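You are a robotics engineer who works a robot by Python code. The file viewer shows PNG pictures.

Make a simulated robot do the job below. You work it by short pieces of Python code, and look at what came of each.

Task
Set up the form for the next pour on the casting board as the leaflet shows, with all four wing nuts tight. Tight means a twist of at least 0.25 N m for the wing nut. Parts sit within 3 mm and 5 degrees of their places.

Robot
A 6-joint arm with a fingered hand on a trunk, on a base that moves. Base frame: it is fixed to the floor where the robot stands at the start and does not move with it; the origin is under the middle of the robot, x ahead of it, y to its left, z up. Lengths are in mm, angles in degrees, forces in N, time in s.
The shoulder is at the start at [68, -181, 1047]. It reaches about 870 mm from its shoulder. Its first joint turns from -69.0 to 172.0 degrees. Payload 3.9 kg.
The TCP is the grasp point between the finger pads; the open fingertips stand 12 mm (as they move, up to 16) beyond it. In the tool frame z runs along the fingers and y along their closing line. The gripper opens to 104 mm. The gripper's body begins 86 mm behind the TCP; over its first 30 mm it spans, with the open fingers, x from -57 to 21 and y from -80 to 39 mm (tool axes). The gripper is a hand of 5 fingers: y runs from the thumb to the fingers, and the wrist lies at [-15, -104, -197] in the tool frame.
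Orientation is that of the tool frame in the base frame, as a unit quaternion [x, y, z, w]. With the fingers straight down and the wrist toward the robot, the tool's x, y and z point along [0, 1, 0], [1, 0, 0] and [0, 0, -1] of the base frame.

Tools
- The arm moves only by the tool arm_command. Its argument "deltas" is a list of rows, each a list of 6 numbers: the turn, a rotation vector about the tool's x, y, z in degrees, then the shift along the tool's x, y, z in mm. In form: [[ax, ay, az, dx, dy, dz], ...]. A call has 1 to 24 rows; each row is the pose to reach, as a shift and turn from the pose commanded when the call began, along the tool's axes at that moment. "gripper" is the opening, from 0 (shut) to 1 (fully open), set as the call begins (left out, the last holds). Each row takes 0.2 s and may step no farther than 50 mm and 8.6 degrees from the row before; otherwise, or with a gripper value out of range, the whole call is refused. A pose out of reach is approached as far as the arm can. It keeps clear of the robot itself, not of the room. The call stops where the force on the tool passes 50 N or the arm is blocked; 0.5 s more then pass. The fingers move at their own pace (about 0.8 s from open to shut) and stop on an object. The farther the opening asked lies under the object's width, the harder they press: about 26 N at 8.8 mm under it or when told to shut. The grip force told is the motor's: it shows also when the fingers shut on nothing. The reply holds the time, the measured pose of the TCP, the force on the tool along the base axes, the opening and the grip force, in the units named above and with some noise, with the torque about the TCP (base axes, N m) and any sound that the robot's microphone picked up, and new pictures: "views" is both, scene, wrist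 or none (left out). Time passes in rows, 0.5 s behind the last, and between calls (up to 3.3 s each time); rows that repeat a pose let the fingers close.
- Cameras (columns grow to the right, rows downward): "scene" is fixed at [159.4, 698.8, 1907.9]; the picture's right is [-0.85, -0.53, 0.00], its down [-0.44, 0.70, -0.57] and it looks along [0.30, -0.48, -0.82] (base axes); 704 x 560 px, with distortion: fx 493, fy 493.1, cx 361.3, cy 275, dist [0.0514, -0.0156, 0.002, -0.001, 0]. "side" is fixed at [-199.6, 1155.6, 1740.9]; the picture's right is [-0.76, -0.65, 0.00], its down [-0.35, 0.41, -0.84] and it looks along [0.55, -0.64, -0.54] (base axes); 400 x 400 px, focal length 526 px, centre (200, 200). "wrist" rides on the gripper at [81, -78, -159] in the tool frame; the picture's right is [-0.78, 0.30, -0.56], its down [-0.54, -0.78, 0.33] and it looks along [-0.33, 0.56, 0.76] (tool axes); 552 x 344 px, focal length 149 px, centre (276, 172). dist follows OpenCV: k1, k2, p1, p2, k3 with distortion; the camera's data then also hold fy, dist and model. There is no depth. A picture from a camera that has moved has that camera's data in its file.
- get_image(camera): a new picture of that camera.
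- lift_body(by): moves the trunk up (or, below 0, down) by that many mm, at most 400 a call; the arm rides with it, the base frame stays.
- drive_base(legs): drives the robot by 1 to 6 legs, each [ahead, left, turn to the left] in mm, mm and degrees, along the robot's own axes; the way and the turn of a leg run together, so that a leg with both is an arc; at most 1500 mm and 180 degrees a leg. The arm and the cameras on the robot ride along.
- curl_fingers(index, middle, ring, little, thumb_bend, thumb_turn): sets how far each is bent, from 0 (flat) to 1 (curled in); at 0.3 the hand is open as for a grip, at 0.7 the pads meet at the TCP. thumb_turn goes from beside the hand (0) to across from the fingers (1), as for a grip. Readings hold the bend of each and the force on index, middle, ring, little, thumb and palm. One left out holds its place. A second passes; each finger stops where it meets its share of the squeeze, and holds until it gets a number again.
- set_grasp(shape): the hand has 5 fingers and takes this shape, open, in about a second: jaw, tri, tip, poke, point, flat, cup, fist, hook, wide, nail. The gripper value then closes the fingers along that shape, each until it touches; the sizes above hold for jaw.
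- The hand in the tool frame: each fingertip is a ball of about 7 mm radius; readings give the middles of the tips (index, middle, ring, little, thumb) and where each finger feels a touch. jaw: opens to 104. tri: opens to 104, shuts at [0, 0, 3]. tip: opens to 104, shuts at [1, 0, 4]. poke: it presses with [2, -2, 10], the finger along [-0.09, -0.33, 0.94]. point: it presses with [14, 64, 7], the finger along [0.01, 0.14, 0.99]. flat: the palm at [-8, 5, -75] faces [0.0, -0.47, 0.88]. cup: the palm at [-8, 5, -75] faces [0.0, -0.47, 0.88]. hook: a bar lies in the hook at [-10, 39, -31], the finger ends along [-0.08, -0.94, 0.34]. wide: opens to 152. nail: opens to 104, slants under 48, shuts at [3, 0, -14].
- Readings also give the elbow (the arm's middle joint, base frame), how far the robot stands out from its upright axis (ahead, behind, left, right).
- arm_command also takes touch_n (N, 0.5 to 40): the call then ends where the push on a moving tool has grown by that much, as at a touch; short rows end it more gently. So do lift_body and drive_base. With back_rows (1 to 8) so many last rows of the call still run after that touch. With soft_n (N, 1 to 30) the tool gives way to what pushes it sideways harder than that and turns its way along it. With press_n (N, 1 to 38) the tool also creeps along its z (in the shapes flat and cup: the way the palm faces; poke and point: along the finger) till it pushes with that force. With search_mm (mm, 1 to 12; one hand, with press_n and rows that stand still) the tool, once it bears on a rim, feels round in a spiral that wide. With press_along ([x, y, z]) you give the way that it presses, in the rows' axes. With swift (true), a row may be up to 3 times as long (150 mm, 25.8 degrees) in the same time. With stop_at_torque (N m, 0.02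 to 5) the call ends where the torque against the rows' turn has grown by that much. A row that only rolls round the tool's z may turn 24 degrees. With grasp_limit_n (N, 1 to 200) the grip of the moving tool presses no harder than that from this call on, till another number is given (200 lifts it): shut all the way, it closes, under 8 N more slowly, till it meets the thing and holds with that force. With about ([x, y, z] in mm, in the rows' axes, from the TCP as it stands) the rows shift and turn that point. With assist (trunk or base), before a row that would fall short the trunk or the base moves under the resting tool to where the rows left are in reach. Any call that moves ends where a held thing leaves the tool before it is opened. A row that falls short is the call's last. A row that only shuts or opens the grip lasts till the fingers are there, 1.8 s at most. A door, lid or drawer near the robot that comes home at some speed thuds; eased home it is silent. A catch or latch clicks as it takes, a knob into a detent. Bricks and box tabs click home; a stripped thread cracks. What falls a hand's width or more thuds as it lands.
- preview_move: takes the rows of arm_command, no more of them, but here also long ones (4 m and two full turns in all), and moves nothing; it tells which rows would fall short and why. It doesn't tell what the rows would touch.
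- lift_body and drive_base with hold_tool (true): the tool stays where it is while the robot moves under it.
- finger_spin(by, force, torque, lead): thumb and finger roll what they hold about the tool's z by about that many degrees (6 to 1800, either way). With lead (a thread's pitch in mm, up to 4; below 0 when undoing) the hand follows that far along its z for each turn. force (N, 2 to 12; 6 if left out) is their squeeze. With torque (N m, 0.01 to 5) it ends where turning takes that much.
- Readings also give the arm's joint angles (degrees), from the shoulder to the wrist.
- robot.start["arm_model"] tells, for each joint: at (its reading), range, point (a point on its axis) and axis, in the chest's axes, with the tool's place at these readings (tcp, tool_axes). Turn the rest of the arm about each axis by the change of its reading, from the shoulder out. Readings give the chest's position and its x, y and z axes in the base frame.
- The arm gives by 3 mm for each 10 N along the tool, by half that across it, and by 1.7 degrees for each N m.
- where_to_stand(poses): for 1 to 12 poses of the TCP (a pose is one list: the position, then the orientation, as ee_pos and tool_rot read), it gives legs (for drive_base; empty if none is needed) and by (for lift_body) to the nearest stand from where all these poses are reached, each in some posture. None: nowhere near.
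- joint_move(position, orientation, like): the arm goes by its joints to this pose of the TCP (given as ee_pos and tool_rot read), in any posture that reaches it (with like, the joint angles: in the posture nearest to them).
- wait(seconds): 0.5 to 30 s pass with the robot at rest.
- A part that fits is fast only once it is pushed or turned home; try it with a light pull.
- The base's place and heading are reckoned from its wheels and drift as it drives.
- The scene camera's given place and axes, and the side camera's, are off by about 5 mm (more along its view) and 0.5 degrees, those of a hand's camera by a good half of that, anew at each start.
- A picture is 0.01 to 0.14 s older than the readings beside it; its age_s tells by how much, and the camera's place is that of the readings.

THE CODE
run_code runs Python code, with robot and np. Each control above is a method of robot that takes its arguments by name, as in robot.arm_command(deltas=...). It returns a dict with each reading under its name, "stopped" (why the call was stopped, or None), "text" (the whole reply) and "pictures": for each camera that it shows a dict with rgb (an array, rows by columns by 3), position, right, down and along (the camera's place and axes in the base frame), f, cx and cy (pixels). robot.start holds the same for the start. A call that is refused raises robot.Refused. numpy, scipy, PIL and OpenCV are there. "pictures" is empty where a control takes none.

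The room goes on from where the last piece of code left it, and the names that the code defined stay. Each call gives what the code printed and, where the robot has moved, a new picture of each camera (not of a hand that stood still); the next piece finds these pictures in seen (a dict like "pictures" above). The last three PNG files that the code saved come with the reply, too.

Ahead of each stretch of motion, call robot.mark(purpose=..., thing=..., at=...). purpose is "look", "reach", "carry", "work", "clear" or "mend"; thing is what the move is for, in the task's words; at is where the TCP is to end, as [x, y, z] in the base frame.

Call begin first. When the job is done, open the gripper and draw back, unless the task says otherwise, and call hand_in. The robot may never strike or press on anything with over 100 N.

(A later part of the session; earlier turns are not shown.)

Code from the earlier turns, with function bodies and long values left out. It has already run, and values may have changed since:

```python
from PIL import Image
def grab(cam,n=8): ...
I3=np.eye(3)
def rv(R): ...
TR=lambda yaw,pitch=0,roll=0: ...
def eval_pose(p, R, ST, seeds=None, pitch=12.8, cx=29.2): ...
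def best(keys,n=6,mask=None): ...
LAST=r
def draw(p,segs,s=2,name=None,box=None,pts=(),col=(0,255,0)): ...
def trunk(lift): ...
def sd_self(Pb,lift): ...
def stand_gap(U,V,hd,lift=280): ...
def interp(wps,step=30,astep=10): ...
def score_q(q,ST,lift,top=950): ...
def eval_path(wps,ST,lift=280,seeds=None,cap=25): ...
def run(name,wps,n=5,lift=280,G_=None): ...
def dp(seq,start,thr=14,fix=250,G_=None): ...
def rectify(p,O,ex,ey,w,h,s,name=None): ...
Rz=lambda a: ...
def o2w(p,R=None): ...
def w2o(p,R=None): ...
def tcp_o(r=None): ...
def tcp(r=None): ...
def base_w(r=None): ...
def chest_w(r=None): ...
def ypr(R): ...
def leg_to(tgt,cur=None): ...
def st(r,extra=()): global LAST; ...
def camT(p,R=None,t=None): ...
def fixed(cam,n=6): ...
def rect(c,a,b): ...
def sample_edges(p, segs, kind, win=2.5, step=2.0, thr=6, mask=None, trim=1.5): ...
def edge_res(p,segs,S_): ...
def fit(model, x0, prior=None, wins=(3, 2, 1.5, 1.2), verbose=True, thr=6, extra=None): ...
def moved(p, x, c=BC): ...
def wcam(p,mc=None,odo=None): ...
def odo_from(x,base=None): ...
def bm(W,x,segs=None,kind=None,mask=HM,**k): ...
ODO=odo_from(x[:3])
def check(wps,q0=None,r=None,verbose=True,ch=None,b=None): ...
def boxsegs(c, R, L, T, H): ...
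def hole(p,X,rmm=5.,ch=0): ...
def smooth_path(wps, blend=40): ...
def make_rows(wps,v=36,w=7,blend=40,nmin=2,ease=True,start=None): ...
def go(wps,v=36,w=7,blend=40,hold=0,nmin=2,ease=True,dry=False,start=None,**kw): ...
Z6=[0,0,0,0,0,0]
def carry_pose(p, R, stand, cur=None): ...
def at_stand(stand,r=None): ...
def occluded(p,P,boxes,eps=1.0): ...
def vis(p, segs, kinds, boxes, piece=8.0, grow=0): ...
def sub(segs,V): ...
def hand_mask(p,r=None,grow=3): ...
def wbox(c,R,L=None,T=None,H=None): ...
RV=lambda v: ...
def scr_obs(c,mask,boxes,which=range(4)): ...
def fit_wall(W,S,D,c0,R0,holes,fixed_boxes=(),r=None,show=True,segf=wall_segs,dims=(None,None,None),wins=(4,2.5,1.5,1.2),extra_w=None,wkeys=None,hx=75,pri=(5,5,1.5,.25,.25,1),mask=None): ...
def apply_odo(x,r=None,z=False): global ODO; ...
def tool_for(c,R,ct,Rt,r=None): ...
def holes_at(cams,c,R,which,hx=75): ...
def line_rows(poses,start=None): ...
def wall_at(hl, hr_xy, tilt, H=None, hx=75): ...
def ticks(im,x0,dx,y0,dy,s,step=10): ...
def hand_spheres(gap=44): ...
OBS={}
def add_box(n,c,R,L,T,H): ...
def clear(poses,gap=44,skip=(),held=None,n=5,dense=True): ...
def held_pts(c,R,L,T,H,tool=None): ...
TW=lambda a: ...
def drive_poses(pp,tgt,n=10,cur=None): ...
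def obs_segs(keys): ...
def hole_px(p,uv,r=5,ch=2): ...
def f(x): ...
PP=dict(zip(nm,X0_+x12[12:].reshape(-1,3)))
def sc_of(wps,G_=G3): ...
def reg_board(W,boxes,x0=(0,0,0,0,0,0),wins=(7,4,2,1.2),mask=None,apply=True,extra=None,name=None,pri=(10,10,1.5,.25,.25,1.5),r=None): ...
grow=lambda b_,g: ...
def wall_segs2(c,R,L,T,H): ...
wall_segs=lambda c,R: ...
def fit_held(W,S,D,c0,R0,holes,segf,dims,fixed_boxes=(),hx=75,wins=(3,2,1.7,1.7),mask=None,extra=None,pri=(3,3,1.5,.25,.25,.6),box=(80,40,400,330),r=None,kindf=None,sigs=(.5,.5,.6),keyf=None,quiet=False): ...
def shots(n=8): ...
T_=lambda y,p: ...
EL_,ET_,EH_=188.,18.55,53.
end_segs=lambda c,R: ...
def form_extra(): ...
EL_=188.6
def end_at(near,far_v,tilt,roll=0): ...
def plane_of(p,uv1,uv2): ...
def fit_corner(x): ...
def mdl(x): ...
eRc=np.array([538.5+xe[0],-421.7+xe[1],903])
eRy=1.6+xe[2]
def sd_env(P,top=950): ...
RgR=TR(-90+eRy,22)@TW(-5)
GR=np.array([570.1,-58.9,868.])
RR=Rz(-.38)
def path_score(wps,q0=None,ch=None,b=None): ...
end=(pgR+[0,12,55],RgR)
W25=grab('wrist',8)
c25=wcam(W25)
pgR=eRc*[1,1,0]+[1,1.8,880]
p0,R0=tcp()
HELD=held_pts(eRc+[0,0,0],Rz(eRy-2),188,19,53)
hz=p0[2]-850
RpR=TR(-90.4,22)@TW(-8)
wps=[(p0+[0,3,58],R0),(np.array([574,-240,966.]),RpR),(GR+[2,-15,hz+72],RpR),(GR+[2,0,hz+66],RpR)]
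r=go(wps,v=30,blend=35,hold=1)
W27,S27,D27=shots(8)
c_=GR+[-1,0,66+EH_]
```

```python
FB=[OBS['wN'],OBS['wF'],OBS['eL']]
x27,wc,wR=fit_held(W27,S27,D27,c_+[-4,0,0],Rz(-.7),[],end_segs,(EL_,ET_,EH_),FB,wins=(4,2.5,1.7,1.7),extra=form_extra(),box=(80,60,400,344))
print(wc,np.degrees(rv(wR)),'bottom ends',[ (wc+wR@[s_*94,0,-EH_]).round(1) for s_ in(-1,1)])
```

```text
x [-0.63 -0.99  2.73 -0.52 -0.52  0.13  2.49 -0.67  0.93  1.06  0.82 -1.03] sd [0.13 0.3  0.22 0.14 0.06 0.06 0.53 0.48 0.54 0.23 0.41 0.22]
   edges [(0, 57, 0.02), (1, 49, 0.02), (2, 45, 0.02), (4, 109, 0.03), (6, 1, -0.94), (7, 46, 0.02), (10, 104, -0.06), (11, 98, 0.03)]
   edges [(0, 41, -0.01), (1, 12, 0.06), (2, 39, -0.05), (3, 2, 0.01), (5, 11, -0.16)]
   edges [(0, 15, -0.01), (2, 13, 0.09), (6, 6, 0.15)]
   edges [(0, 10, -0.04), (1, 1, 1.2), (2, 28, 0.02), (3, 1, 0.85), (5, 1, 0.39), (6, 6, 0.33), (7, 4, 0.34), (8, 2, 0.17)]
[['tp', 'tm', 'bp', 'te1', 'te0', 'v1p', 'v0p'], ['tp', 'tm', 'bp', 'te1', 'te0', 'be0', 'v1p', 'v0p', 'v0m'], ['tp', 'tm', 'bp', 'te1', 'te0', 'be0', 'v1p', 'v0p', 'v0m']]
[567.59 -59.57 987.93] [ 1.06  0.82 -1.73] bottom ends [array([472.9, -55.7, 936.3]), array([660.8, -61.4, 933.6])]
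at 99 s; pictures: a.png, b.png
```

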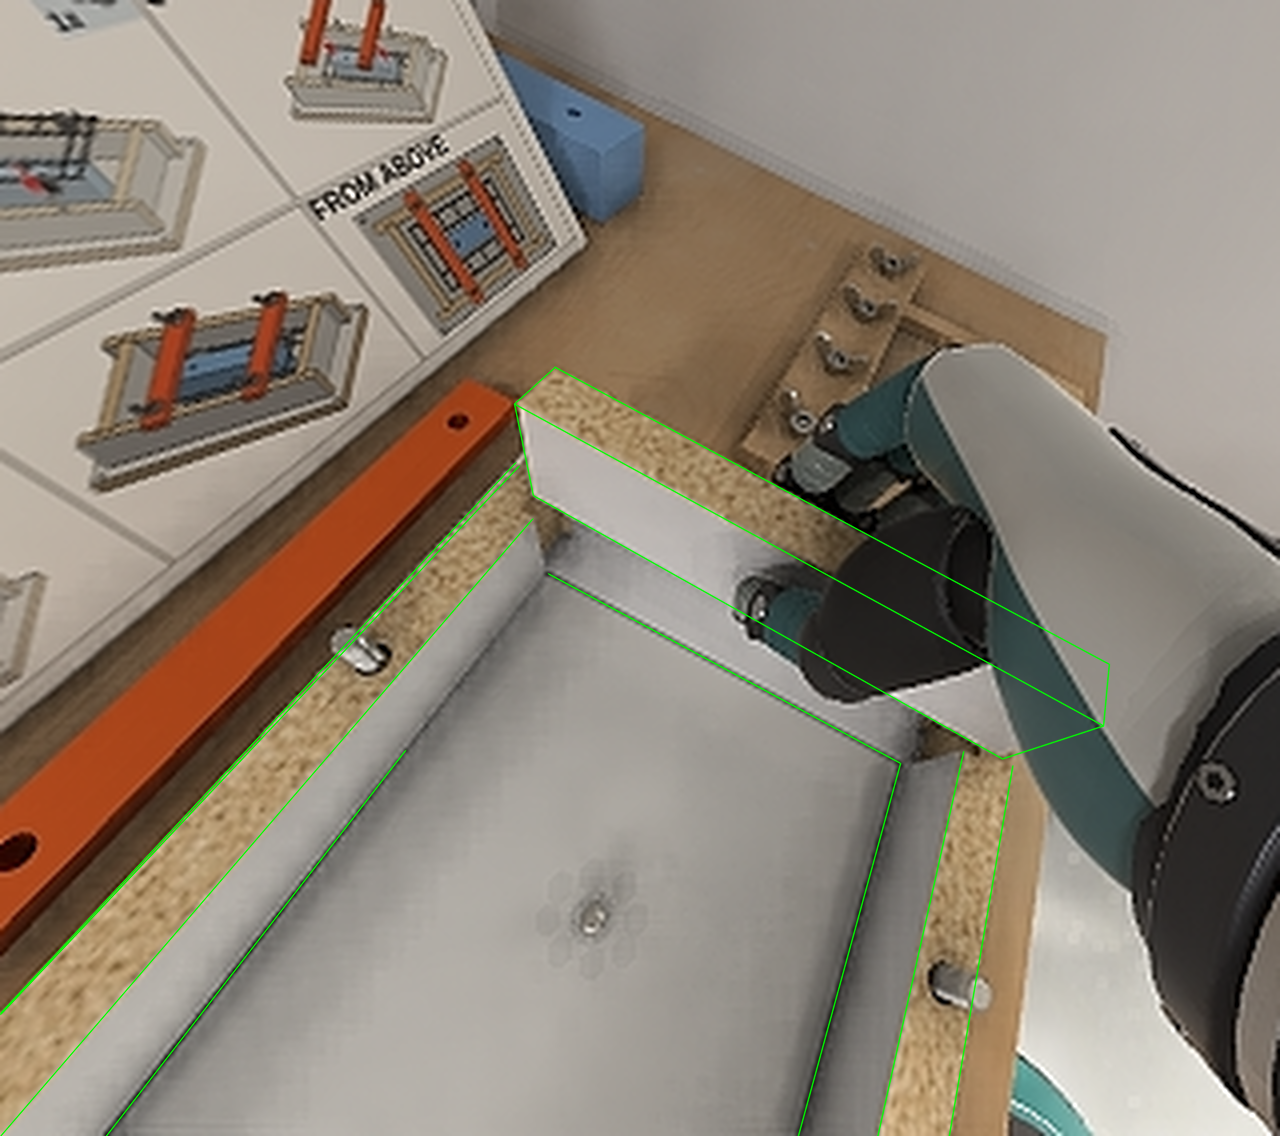

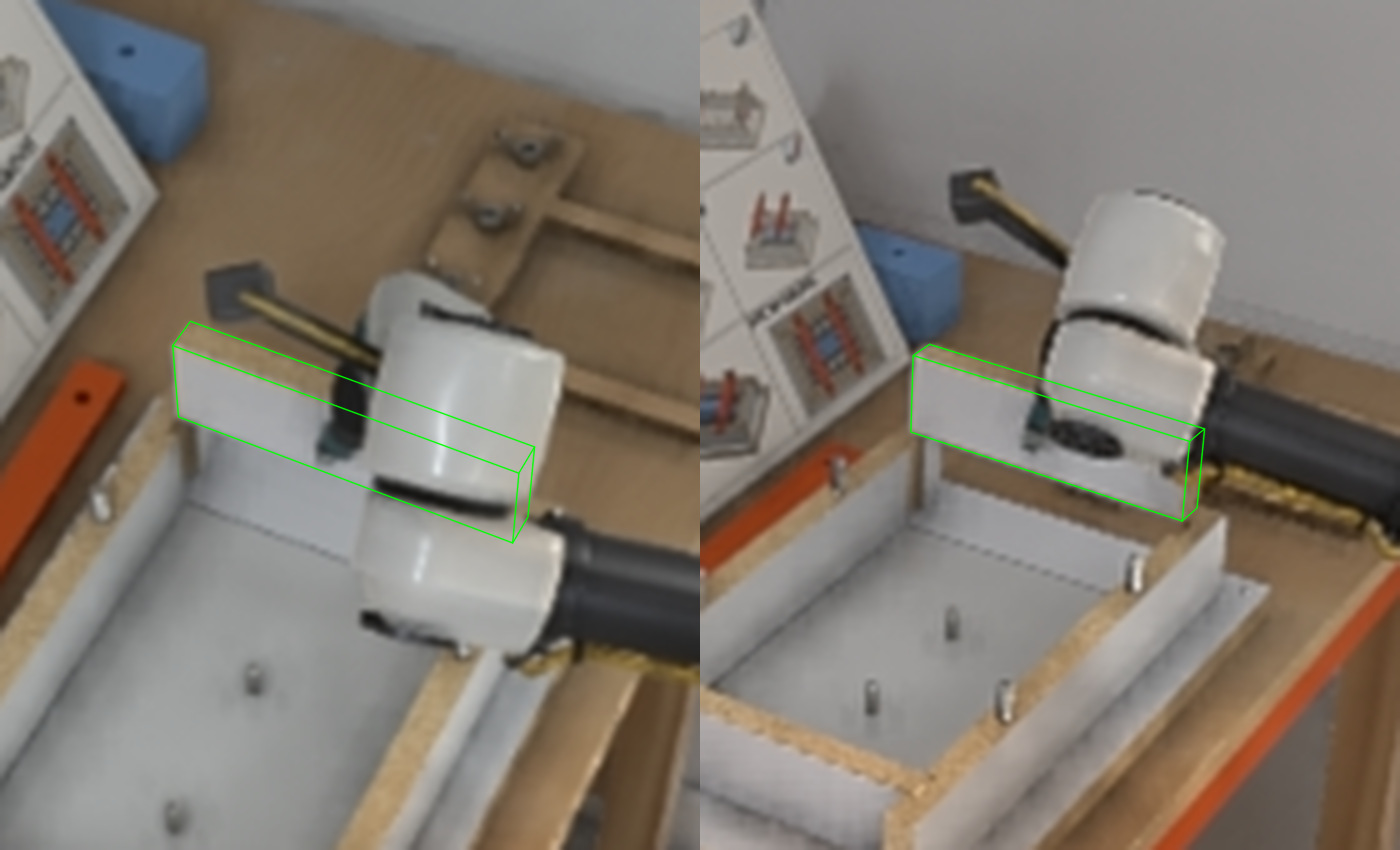

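```python
apply_odo(x27)
tg=tool_for(wc,wR,GR+[0,0,57.5+EH_],RR)
r=go([tg],v=5,w=1.2,nmin=3,hold=1)
W28,S28,D28=shots(8)
x28,wc,wR=fit_held(W28,S28,D28,GR+[0,0,57.5+EH_],RR,[],end_segs,(EL_,ET_,EH_),FB,wins=(3,2,1.7,1.7),extra=form_extra(),box=(80,60,400,344))
print(wc,np.degrees(rv(wR)),'bottom ends',[ (wc+wR@[s_*94,0,-EH_]).round(1) for s_ in(-1,1)])
cm=moved(wcam(W28),x28[:6],tcp()[0]); im=rectify(cm,np.array([450,-10,923.5]),np.array([1,0,0]),np.array([0,-1,0]),245,75,6); Image.fromarray(ticks(im,450,1,-10,-1,6,10)).save('c.png')
```

```text
check: joint margin 22, self 85 mm, room 90 mm, |q6| 89 end q [  4.  24.  99. -21. -89. 104.]
stop: None | t 100.2 | tcp [572.9 -60.3 954.2] ypr [-79.99  22.45  -4.48] | F [0.2, 0.6, -1.0] M [0.0, -0.01, 0.01] | gap 11.8 grip 25.9 [13.8, 6.7, 4.0, 0.2, 25.0, 0.0] | q [4.7, 23.6, 0.0, 99.5, -20.6, -90.1, 103.6] | base [ 22.4 279.7  16.5]
    touch : [[5.5, 11.0, 3.8], [-10.3, 8.4, 3.6], [-26.8, 5.8, 1.0], [-42.1, 5.4, -12.0], [-0.8, -9.4, 2.4]]
    joints allow a turn about the tool's z of : [50.0, -110.0]
x [-0.65  1.59  2.48 -0.42 -0.13 -0.15 -0.96  0.19  0.84 -0.87  0.41  1.03] sd [0.14 0.29 0.22 0.14 0.07 0.06 0.53 0.48 0.54 0.23 0.45 0.24]
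   edges [(0, 58, 0.21), (1, 51, 0.01), (2, 43, -0.13), (4, 62, -0.1), (5, 3, 1.2), (6, 44, 0.14), (9, 102, -0.15), (10, 101, 0.06)]
   edges [(0, 41, -0.09), (1, 13, 0.18), (2, 39, -0.03), (3, 3, -0.07), (5, 10, -0.26)]
   edges [(0, 14, 0.07), (2, 13, 0.04), (6, 6, 0.17)]
   edges [(0, 11, 0.04), (2, 28, -0.05), (3, 1, 1.03), (5, 1, 0.18), (6, 5, 0.36), (7, 4, 0.88), (8, 1, -0.43)]
[['tp', 'tm', 'bp', 'te1', 'te0', 'v1p', 'v0p'], ['tp', 'tm', 'bp', 'te1', 'te0', 'be0', 'v1p', 'v0p', 'v0m'], ['tp', 'tm', 'bp', 'te1', 'te0', 'be0', 'v1p', 'v0p', 'v0m']]
[569.14 -58.71 979.34] [-0.87  0.41  0.65] bottom ends [array([474.8, -60.6, 927. ]), array([662.8, -58.5, 925.7])]
at 100 s; pictures: scene, wrist, side, a.png, b.png, c.png
```

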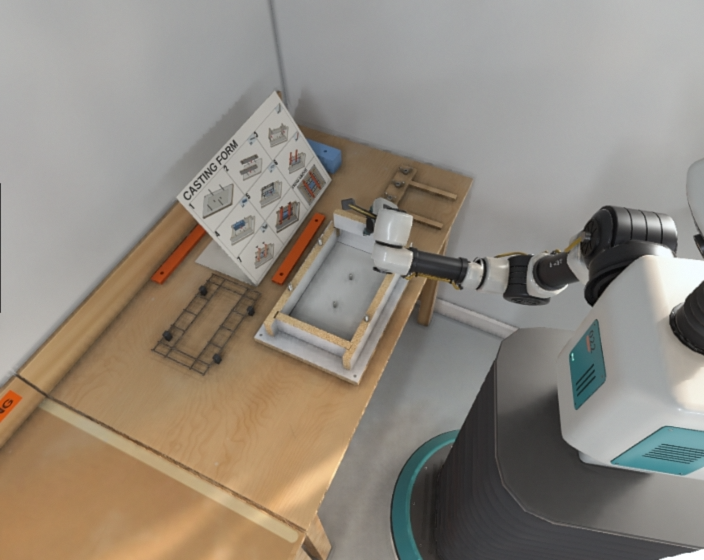

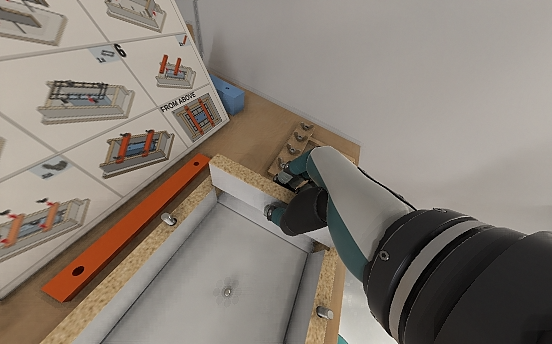

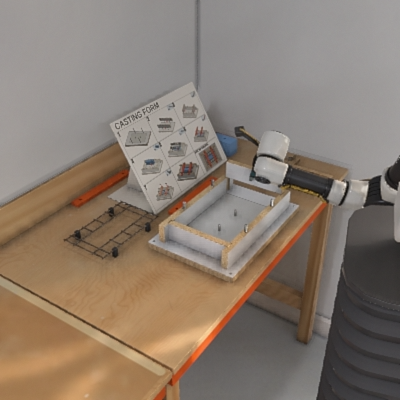

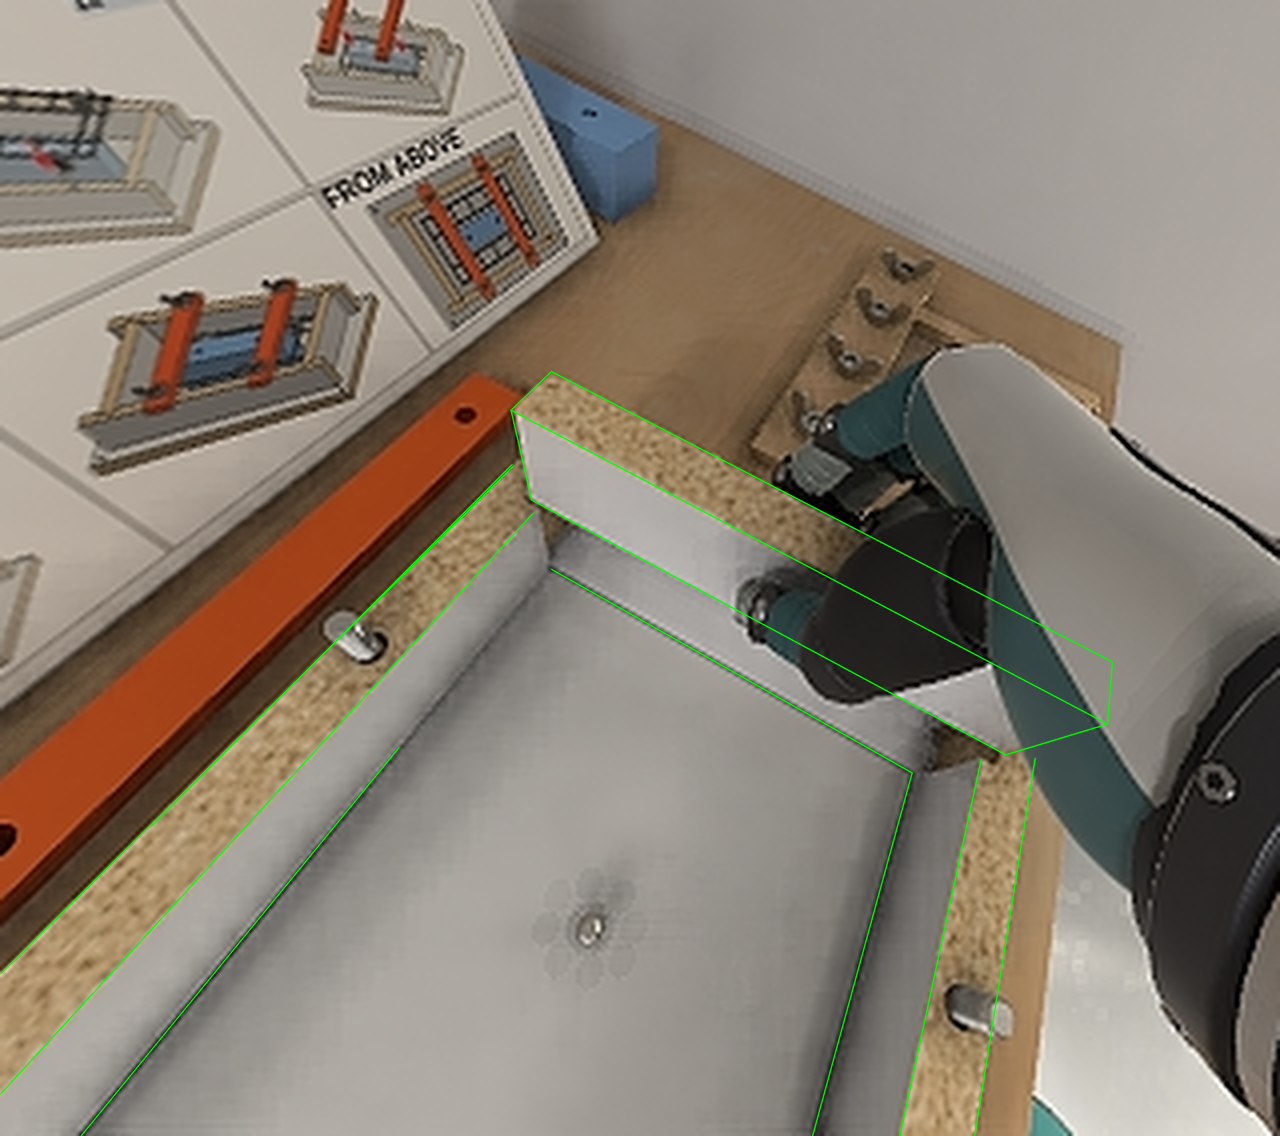

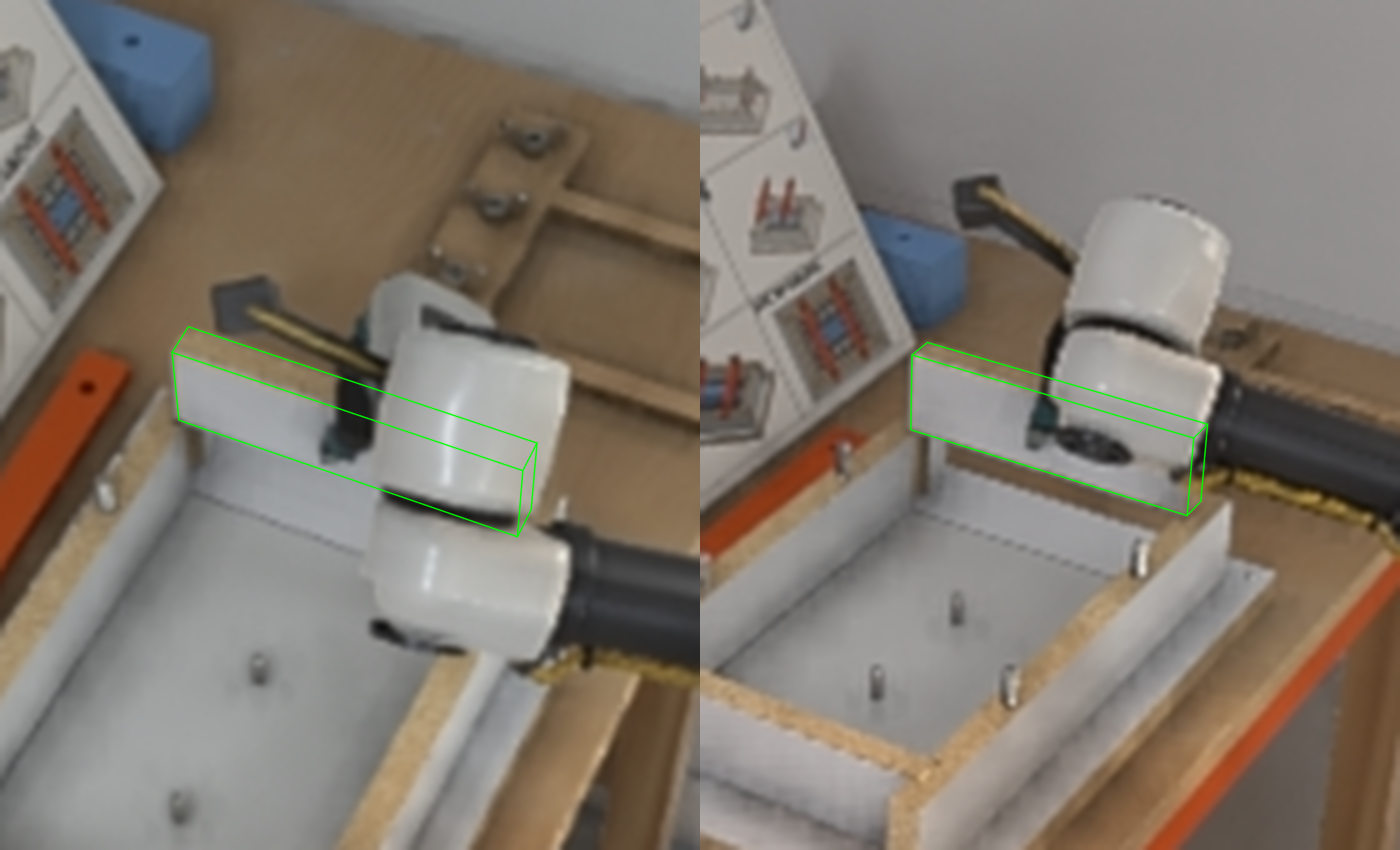

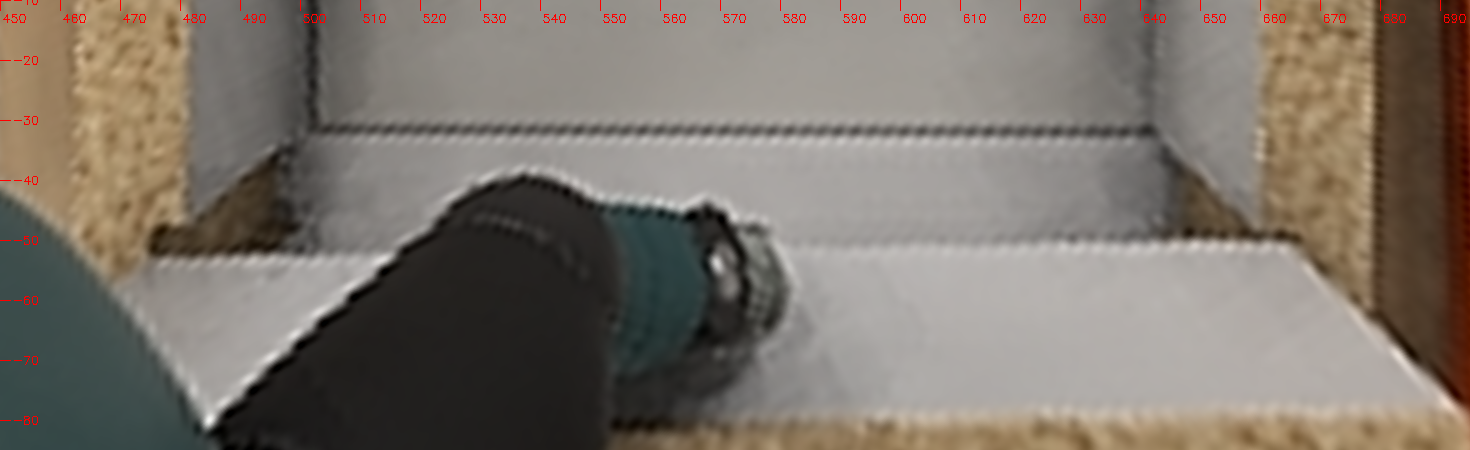

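```python
GRt=np.array([570.1,-58.65,0]); RR=Rz(-.42)
seq=[(0,925),(0,924),(.35,922.9),(-.35,922),(0,921),(0,919),(0,916.5)]
poses=[tool_for(wc,wR,GRt+[0,dv,z+EH_],RR) for dv,z in seq]
r=st(robot.arm_command(deltas=line_rows(poses),touch_n=5))
W29,S29,D29=shots(5)
x29,wc,wR=fit_held(W29,S29,D29,GRt+[0,0,916.5+EH_],RR,[],end_segs,(EL_,ET_,EH_),FB,wins=(5,3,1.7,1.7),extra=form_extra(),box=(80,60,400,344),quiet=True)
print(wc,np.degrees(rv(wR)),'bottom ends',[ (wc+wR@[s_*94,0,-EH_]).round(1) for s_ in(-1,1)])
```

```text
stop: None | t 102.1 | tcp [574.3 -60.3 944.7] ypr [-81.46  23.18  -3.46] | F [-1.1, 0.6, -1.3] M [0.03, 0.0, -0.06] | gap 11.5 grip 25.6 [15.0, 6.2, 3.6, 0.5, 25.8, 0.0] | q [4.6, 23.0, 0.0, 97.9, -20.8, -88.7, 105.7] | base [ 22.4 279.7  16.5]
    touch : [[6.7, 10.2, 3.9], [-9.5, 8.3, 4.0], [-26.8, 6.3, -0.1], [-41.8, 4.1, -12.3], [0.5, -8.3, 3.1]]
    joints allow a turn about the tool's z of : [50.0, -110.0]
[570.15 -59.37 967.59] [ 0.31 -0.64 -0.89] bottom ends [array([476.8, -57.6, 913.5]), array([664.7, -60.6, 915.6])]
at 102 s; pictures: scene, wrist, side, a.png, b.png
```

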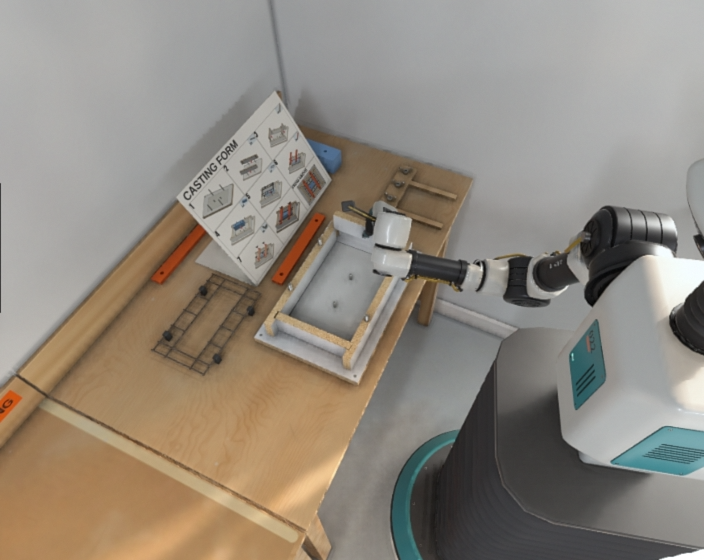

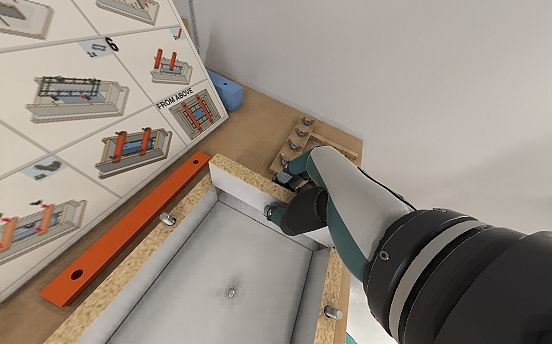

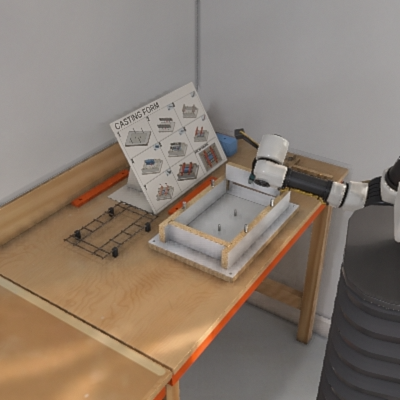

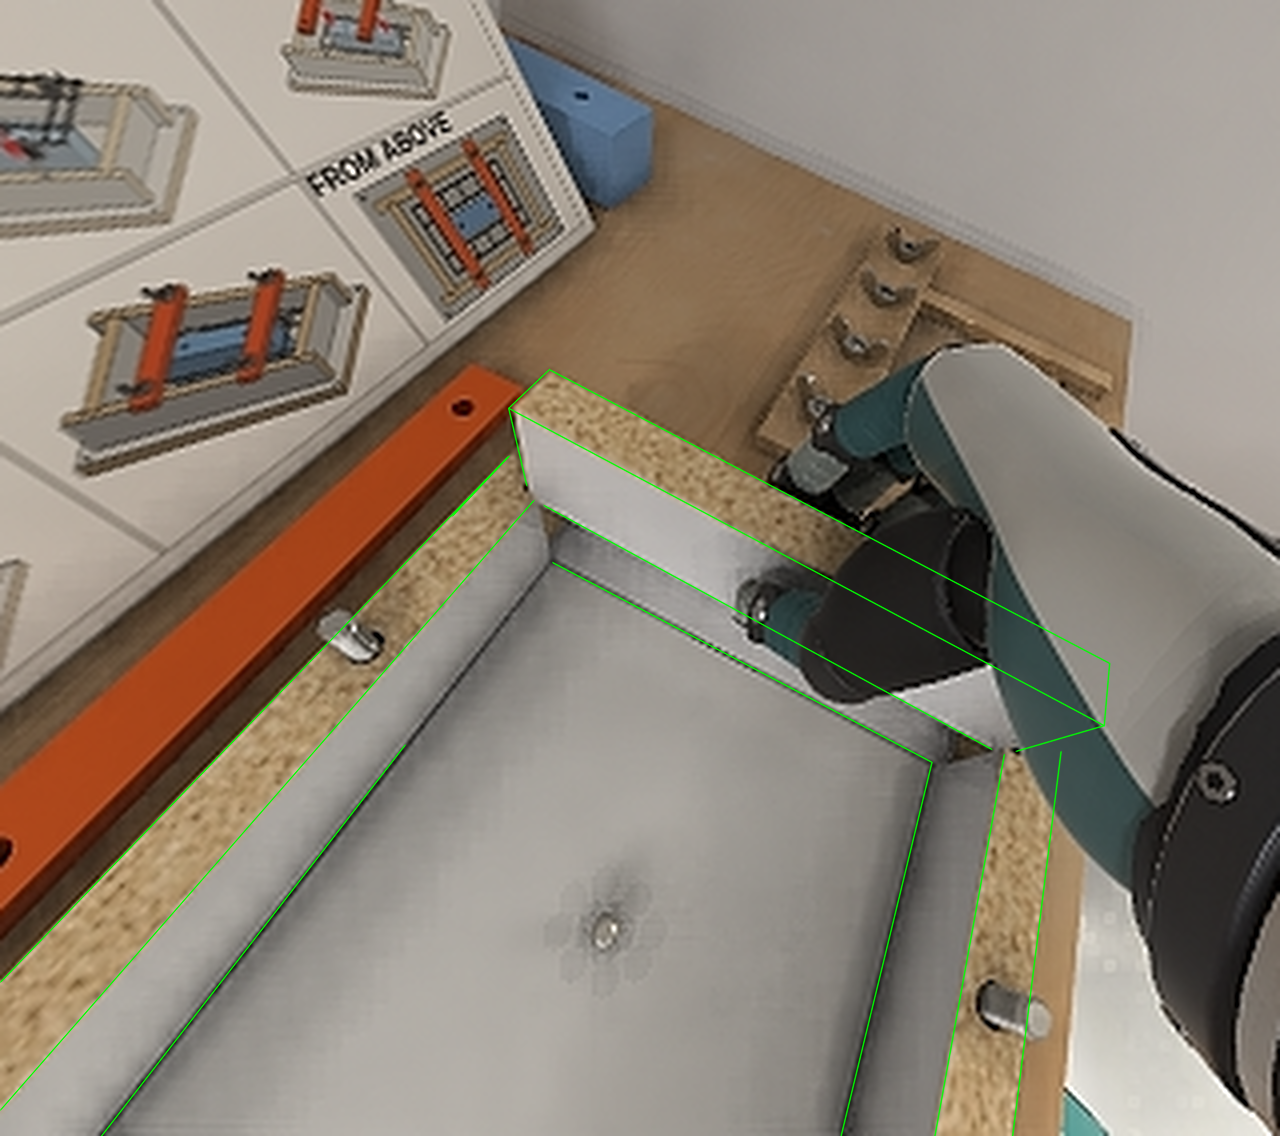

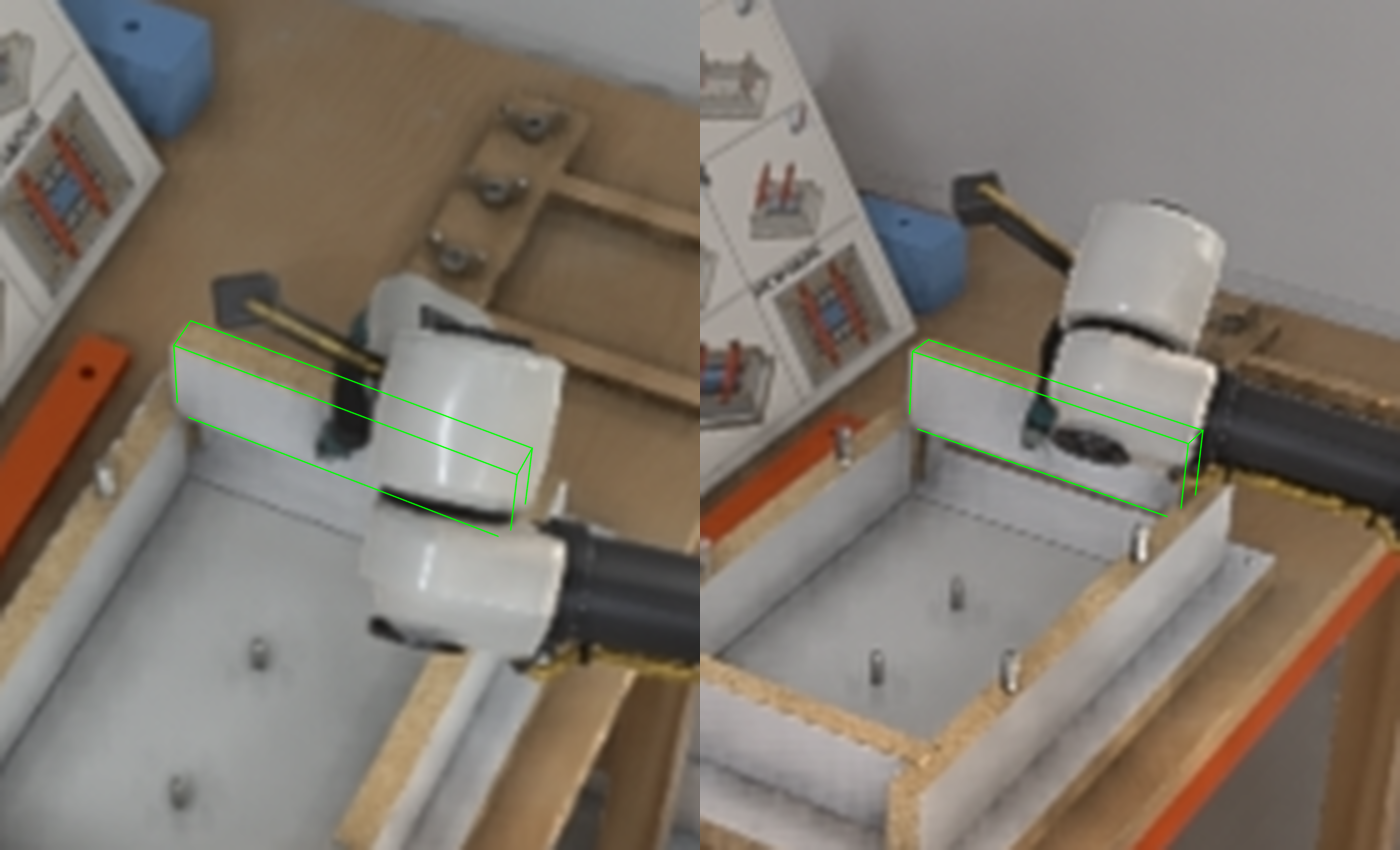

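```python
p0,R0=tcp(); clear([(p0,R0),(p0-[0,0,50],R0)],gap=12,skip=('eR',))
r=st(robot.arm_command(deltas=line_rows([(p0+[0,.2,-d_],R0) for d_ in(5,14,24,34,41,45,47,49,51,53)]),touch_n=7))
W29,S29,D29=shots(5)
x29,wc,wR=fit_held(W29,S29,D29,GRt+[0,0,868+EH_],RR,[],end_segs,(EL_,ET_,EH_),FB,wins=(5,3,1.7,1.7),extra=form_extra(),box=(80,60,400,344),quiet=True)
print(x29[:6],wc,np.degrees(rv(wR)),'bottom ends',[ (wc+wR@[s_*94,0,-EH_]).round(1) for s_ in(-1,1)])
```

```text
clear: [('board', 9, [-28, 13, 0]), ('wN', 23, [-41, 22, -76]), ('table', 27, [-28, 13, 0]), ('rodNR', 32, [-15, -55, -132]), ('pin1', 69, [0, -31, -43])]
stop: stopped in row 10: the force on the tool changed by as much as was asked; the commanded pose now lies on the row's line, as far along as the tool got | t 105.4 | tcp [573.7 -59.4 898.1] ypr [-81.32  23.16  -3.6 ] | F [-0.7, 0.2, 0.5] M [-0.02, -0.03, 0.01] | gap 11.5 grip 25.9 [13.3, 7.3, 3.4, 0.2, 24.2, 0.0] | q [3.5, 20.5, 0.0, 90.9, -23.6, -81.3, 108.8] | base [ 22.4 279.7  16.5]
    touch : [[5.7, 11.3, 4.6], [-10.2, 8.4, 3.7], [-26.5, 5.3, -1.1], None, [-0.4, -9.0, 3.0]]
    joints allow a turn about the tool's z of : [80.0, -100.0]
    stopped in row 10 : the force on the tool changed by as much as was asked; the commanded pose now lies on the row's line, as far along as the tool got
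[ 4.25 -9.61 -9.26  0.04  6.6  -1.35] [569.33 -67.15 916.06] [-0.64  6.8  -1.45] bottom ends [array([469.7, -65.2, 874.6]), array([656.4, -70.1, 852.3])]
at 105 s; pictures: scene, wrist, side, a.png, b.png
```

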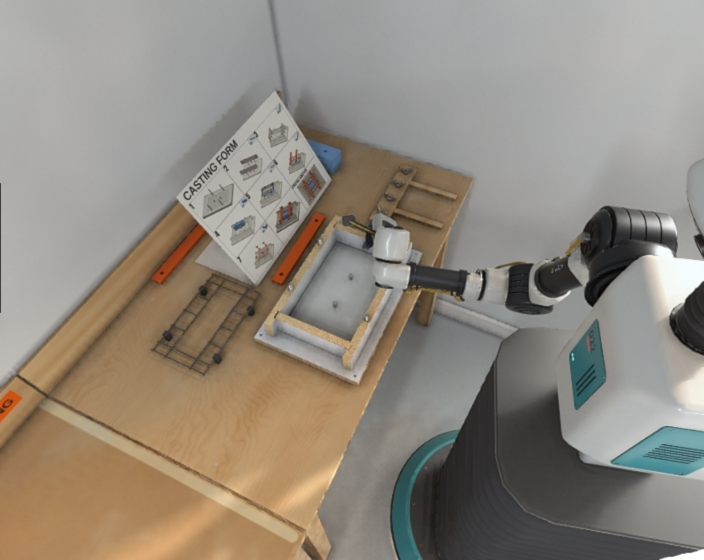

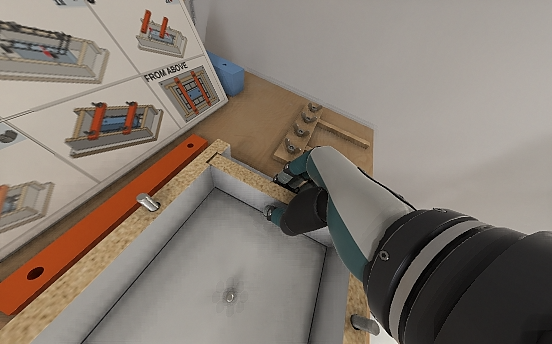

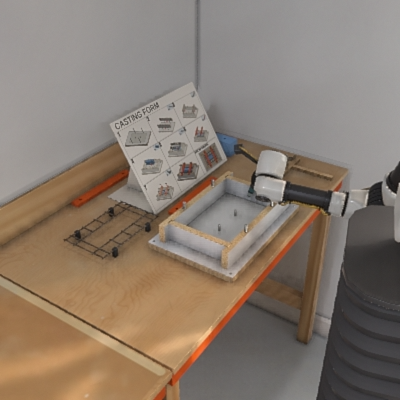

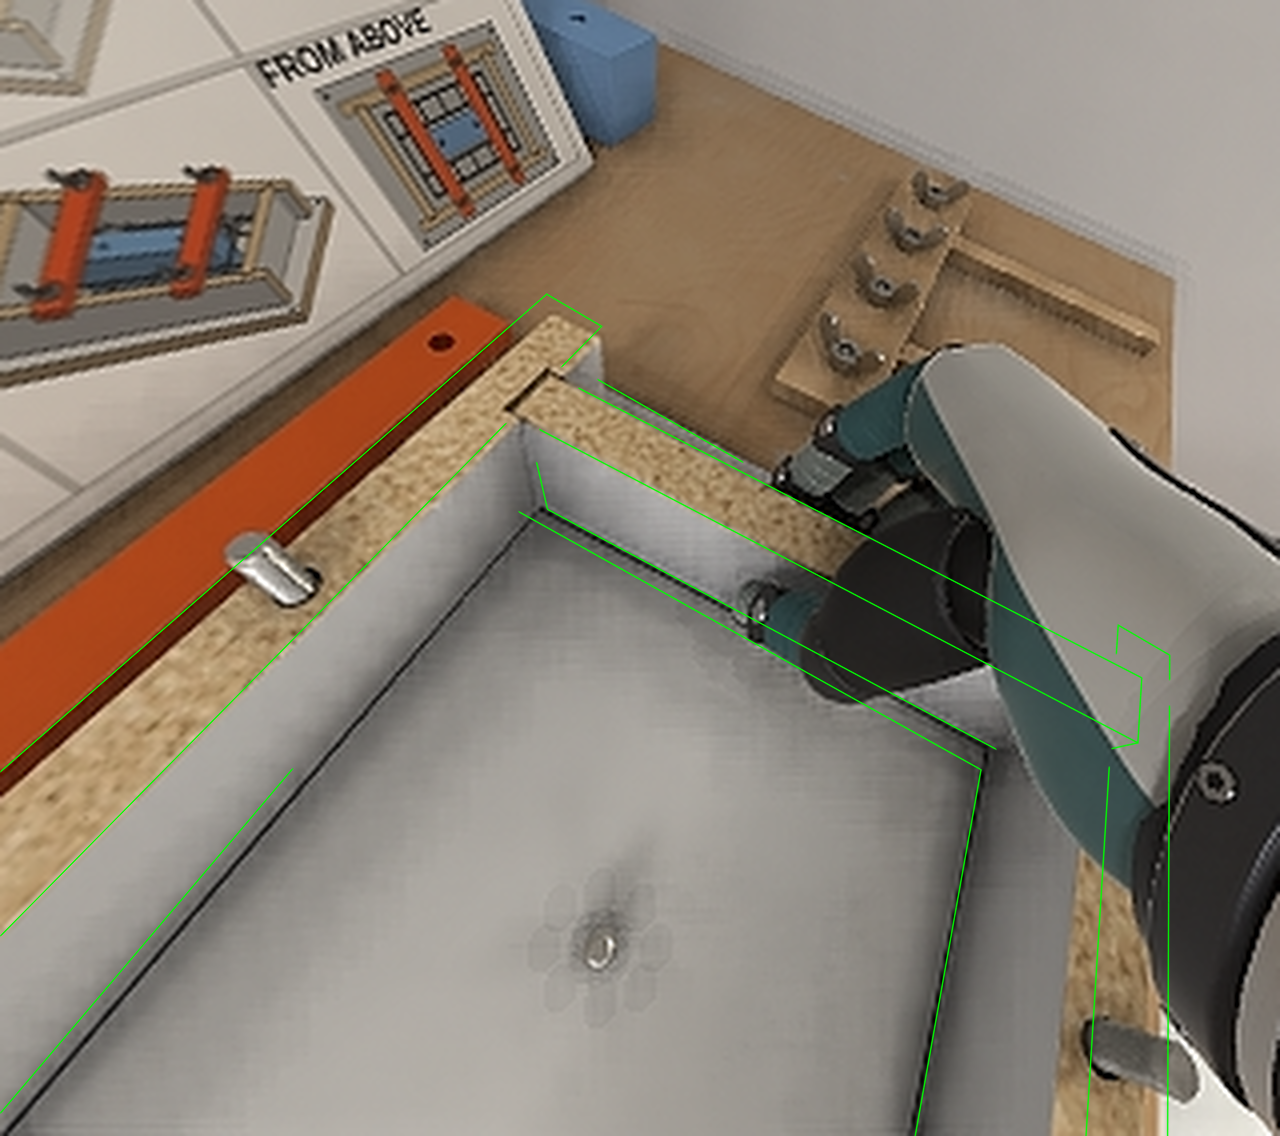

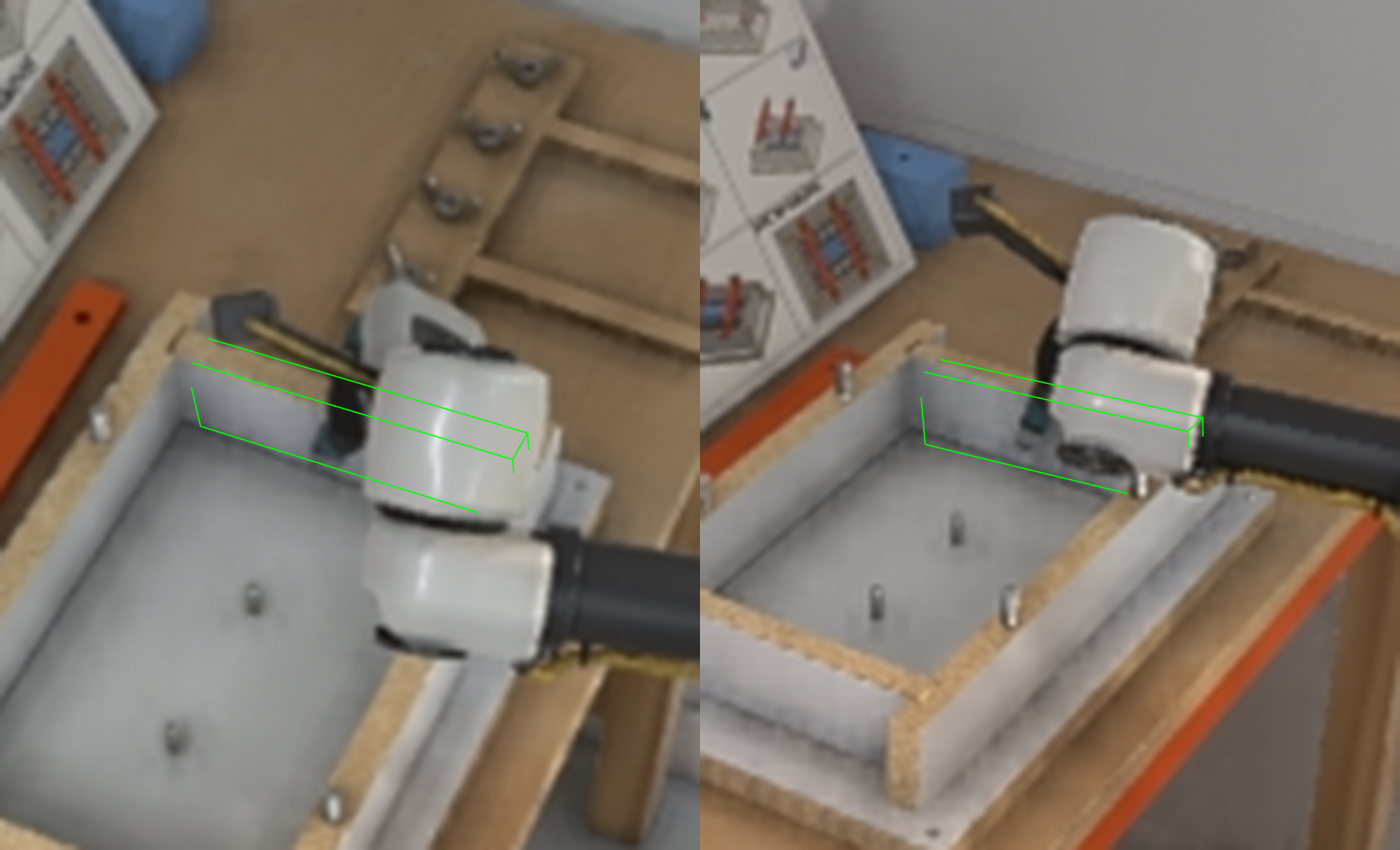

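```python
import inspect
W,S,D=shots(4)
Image.fromarray(S['rgb'].clip(0,255).astype(np.uint8)).resize((1408,1120),Image.LANCZOS).save('a.png')
Image.fromarray(D['rgb'].clip(0,255).astype(np.uint8)).resize((1000,1000),Image.LANCZOS).save('b.png')
Image.fromarray(W['rgb'].clip(0,255).astype(np.uint8)).resize((1380,860),Image.LANCZOS).save('c.png')
import os; print(sorted(os.listdir('.')))
```

```text
['.link', '.mark', '.new', '.shown', 'a.png', 'b.png', 'c.png', 'now.json', 'pics', 'printed.txt']
at 105 s; pictures: a.png, b.png, c.png
```

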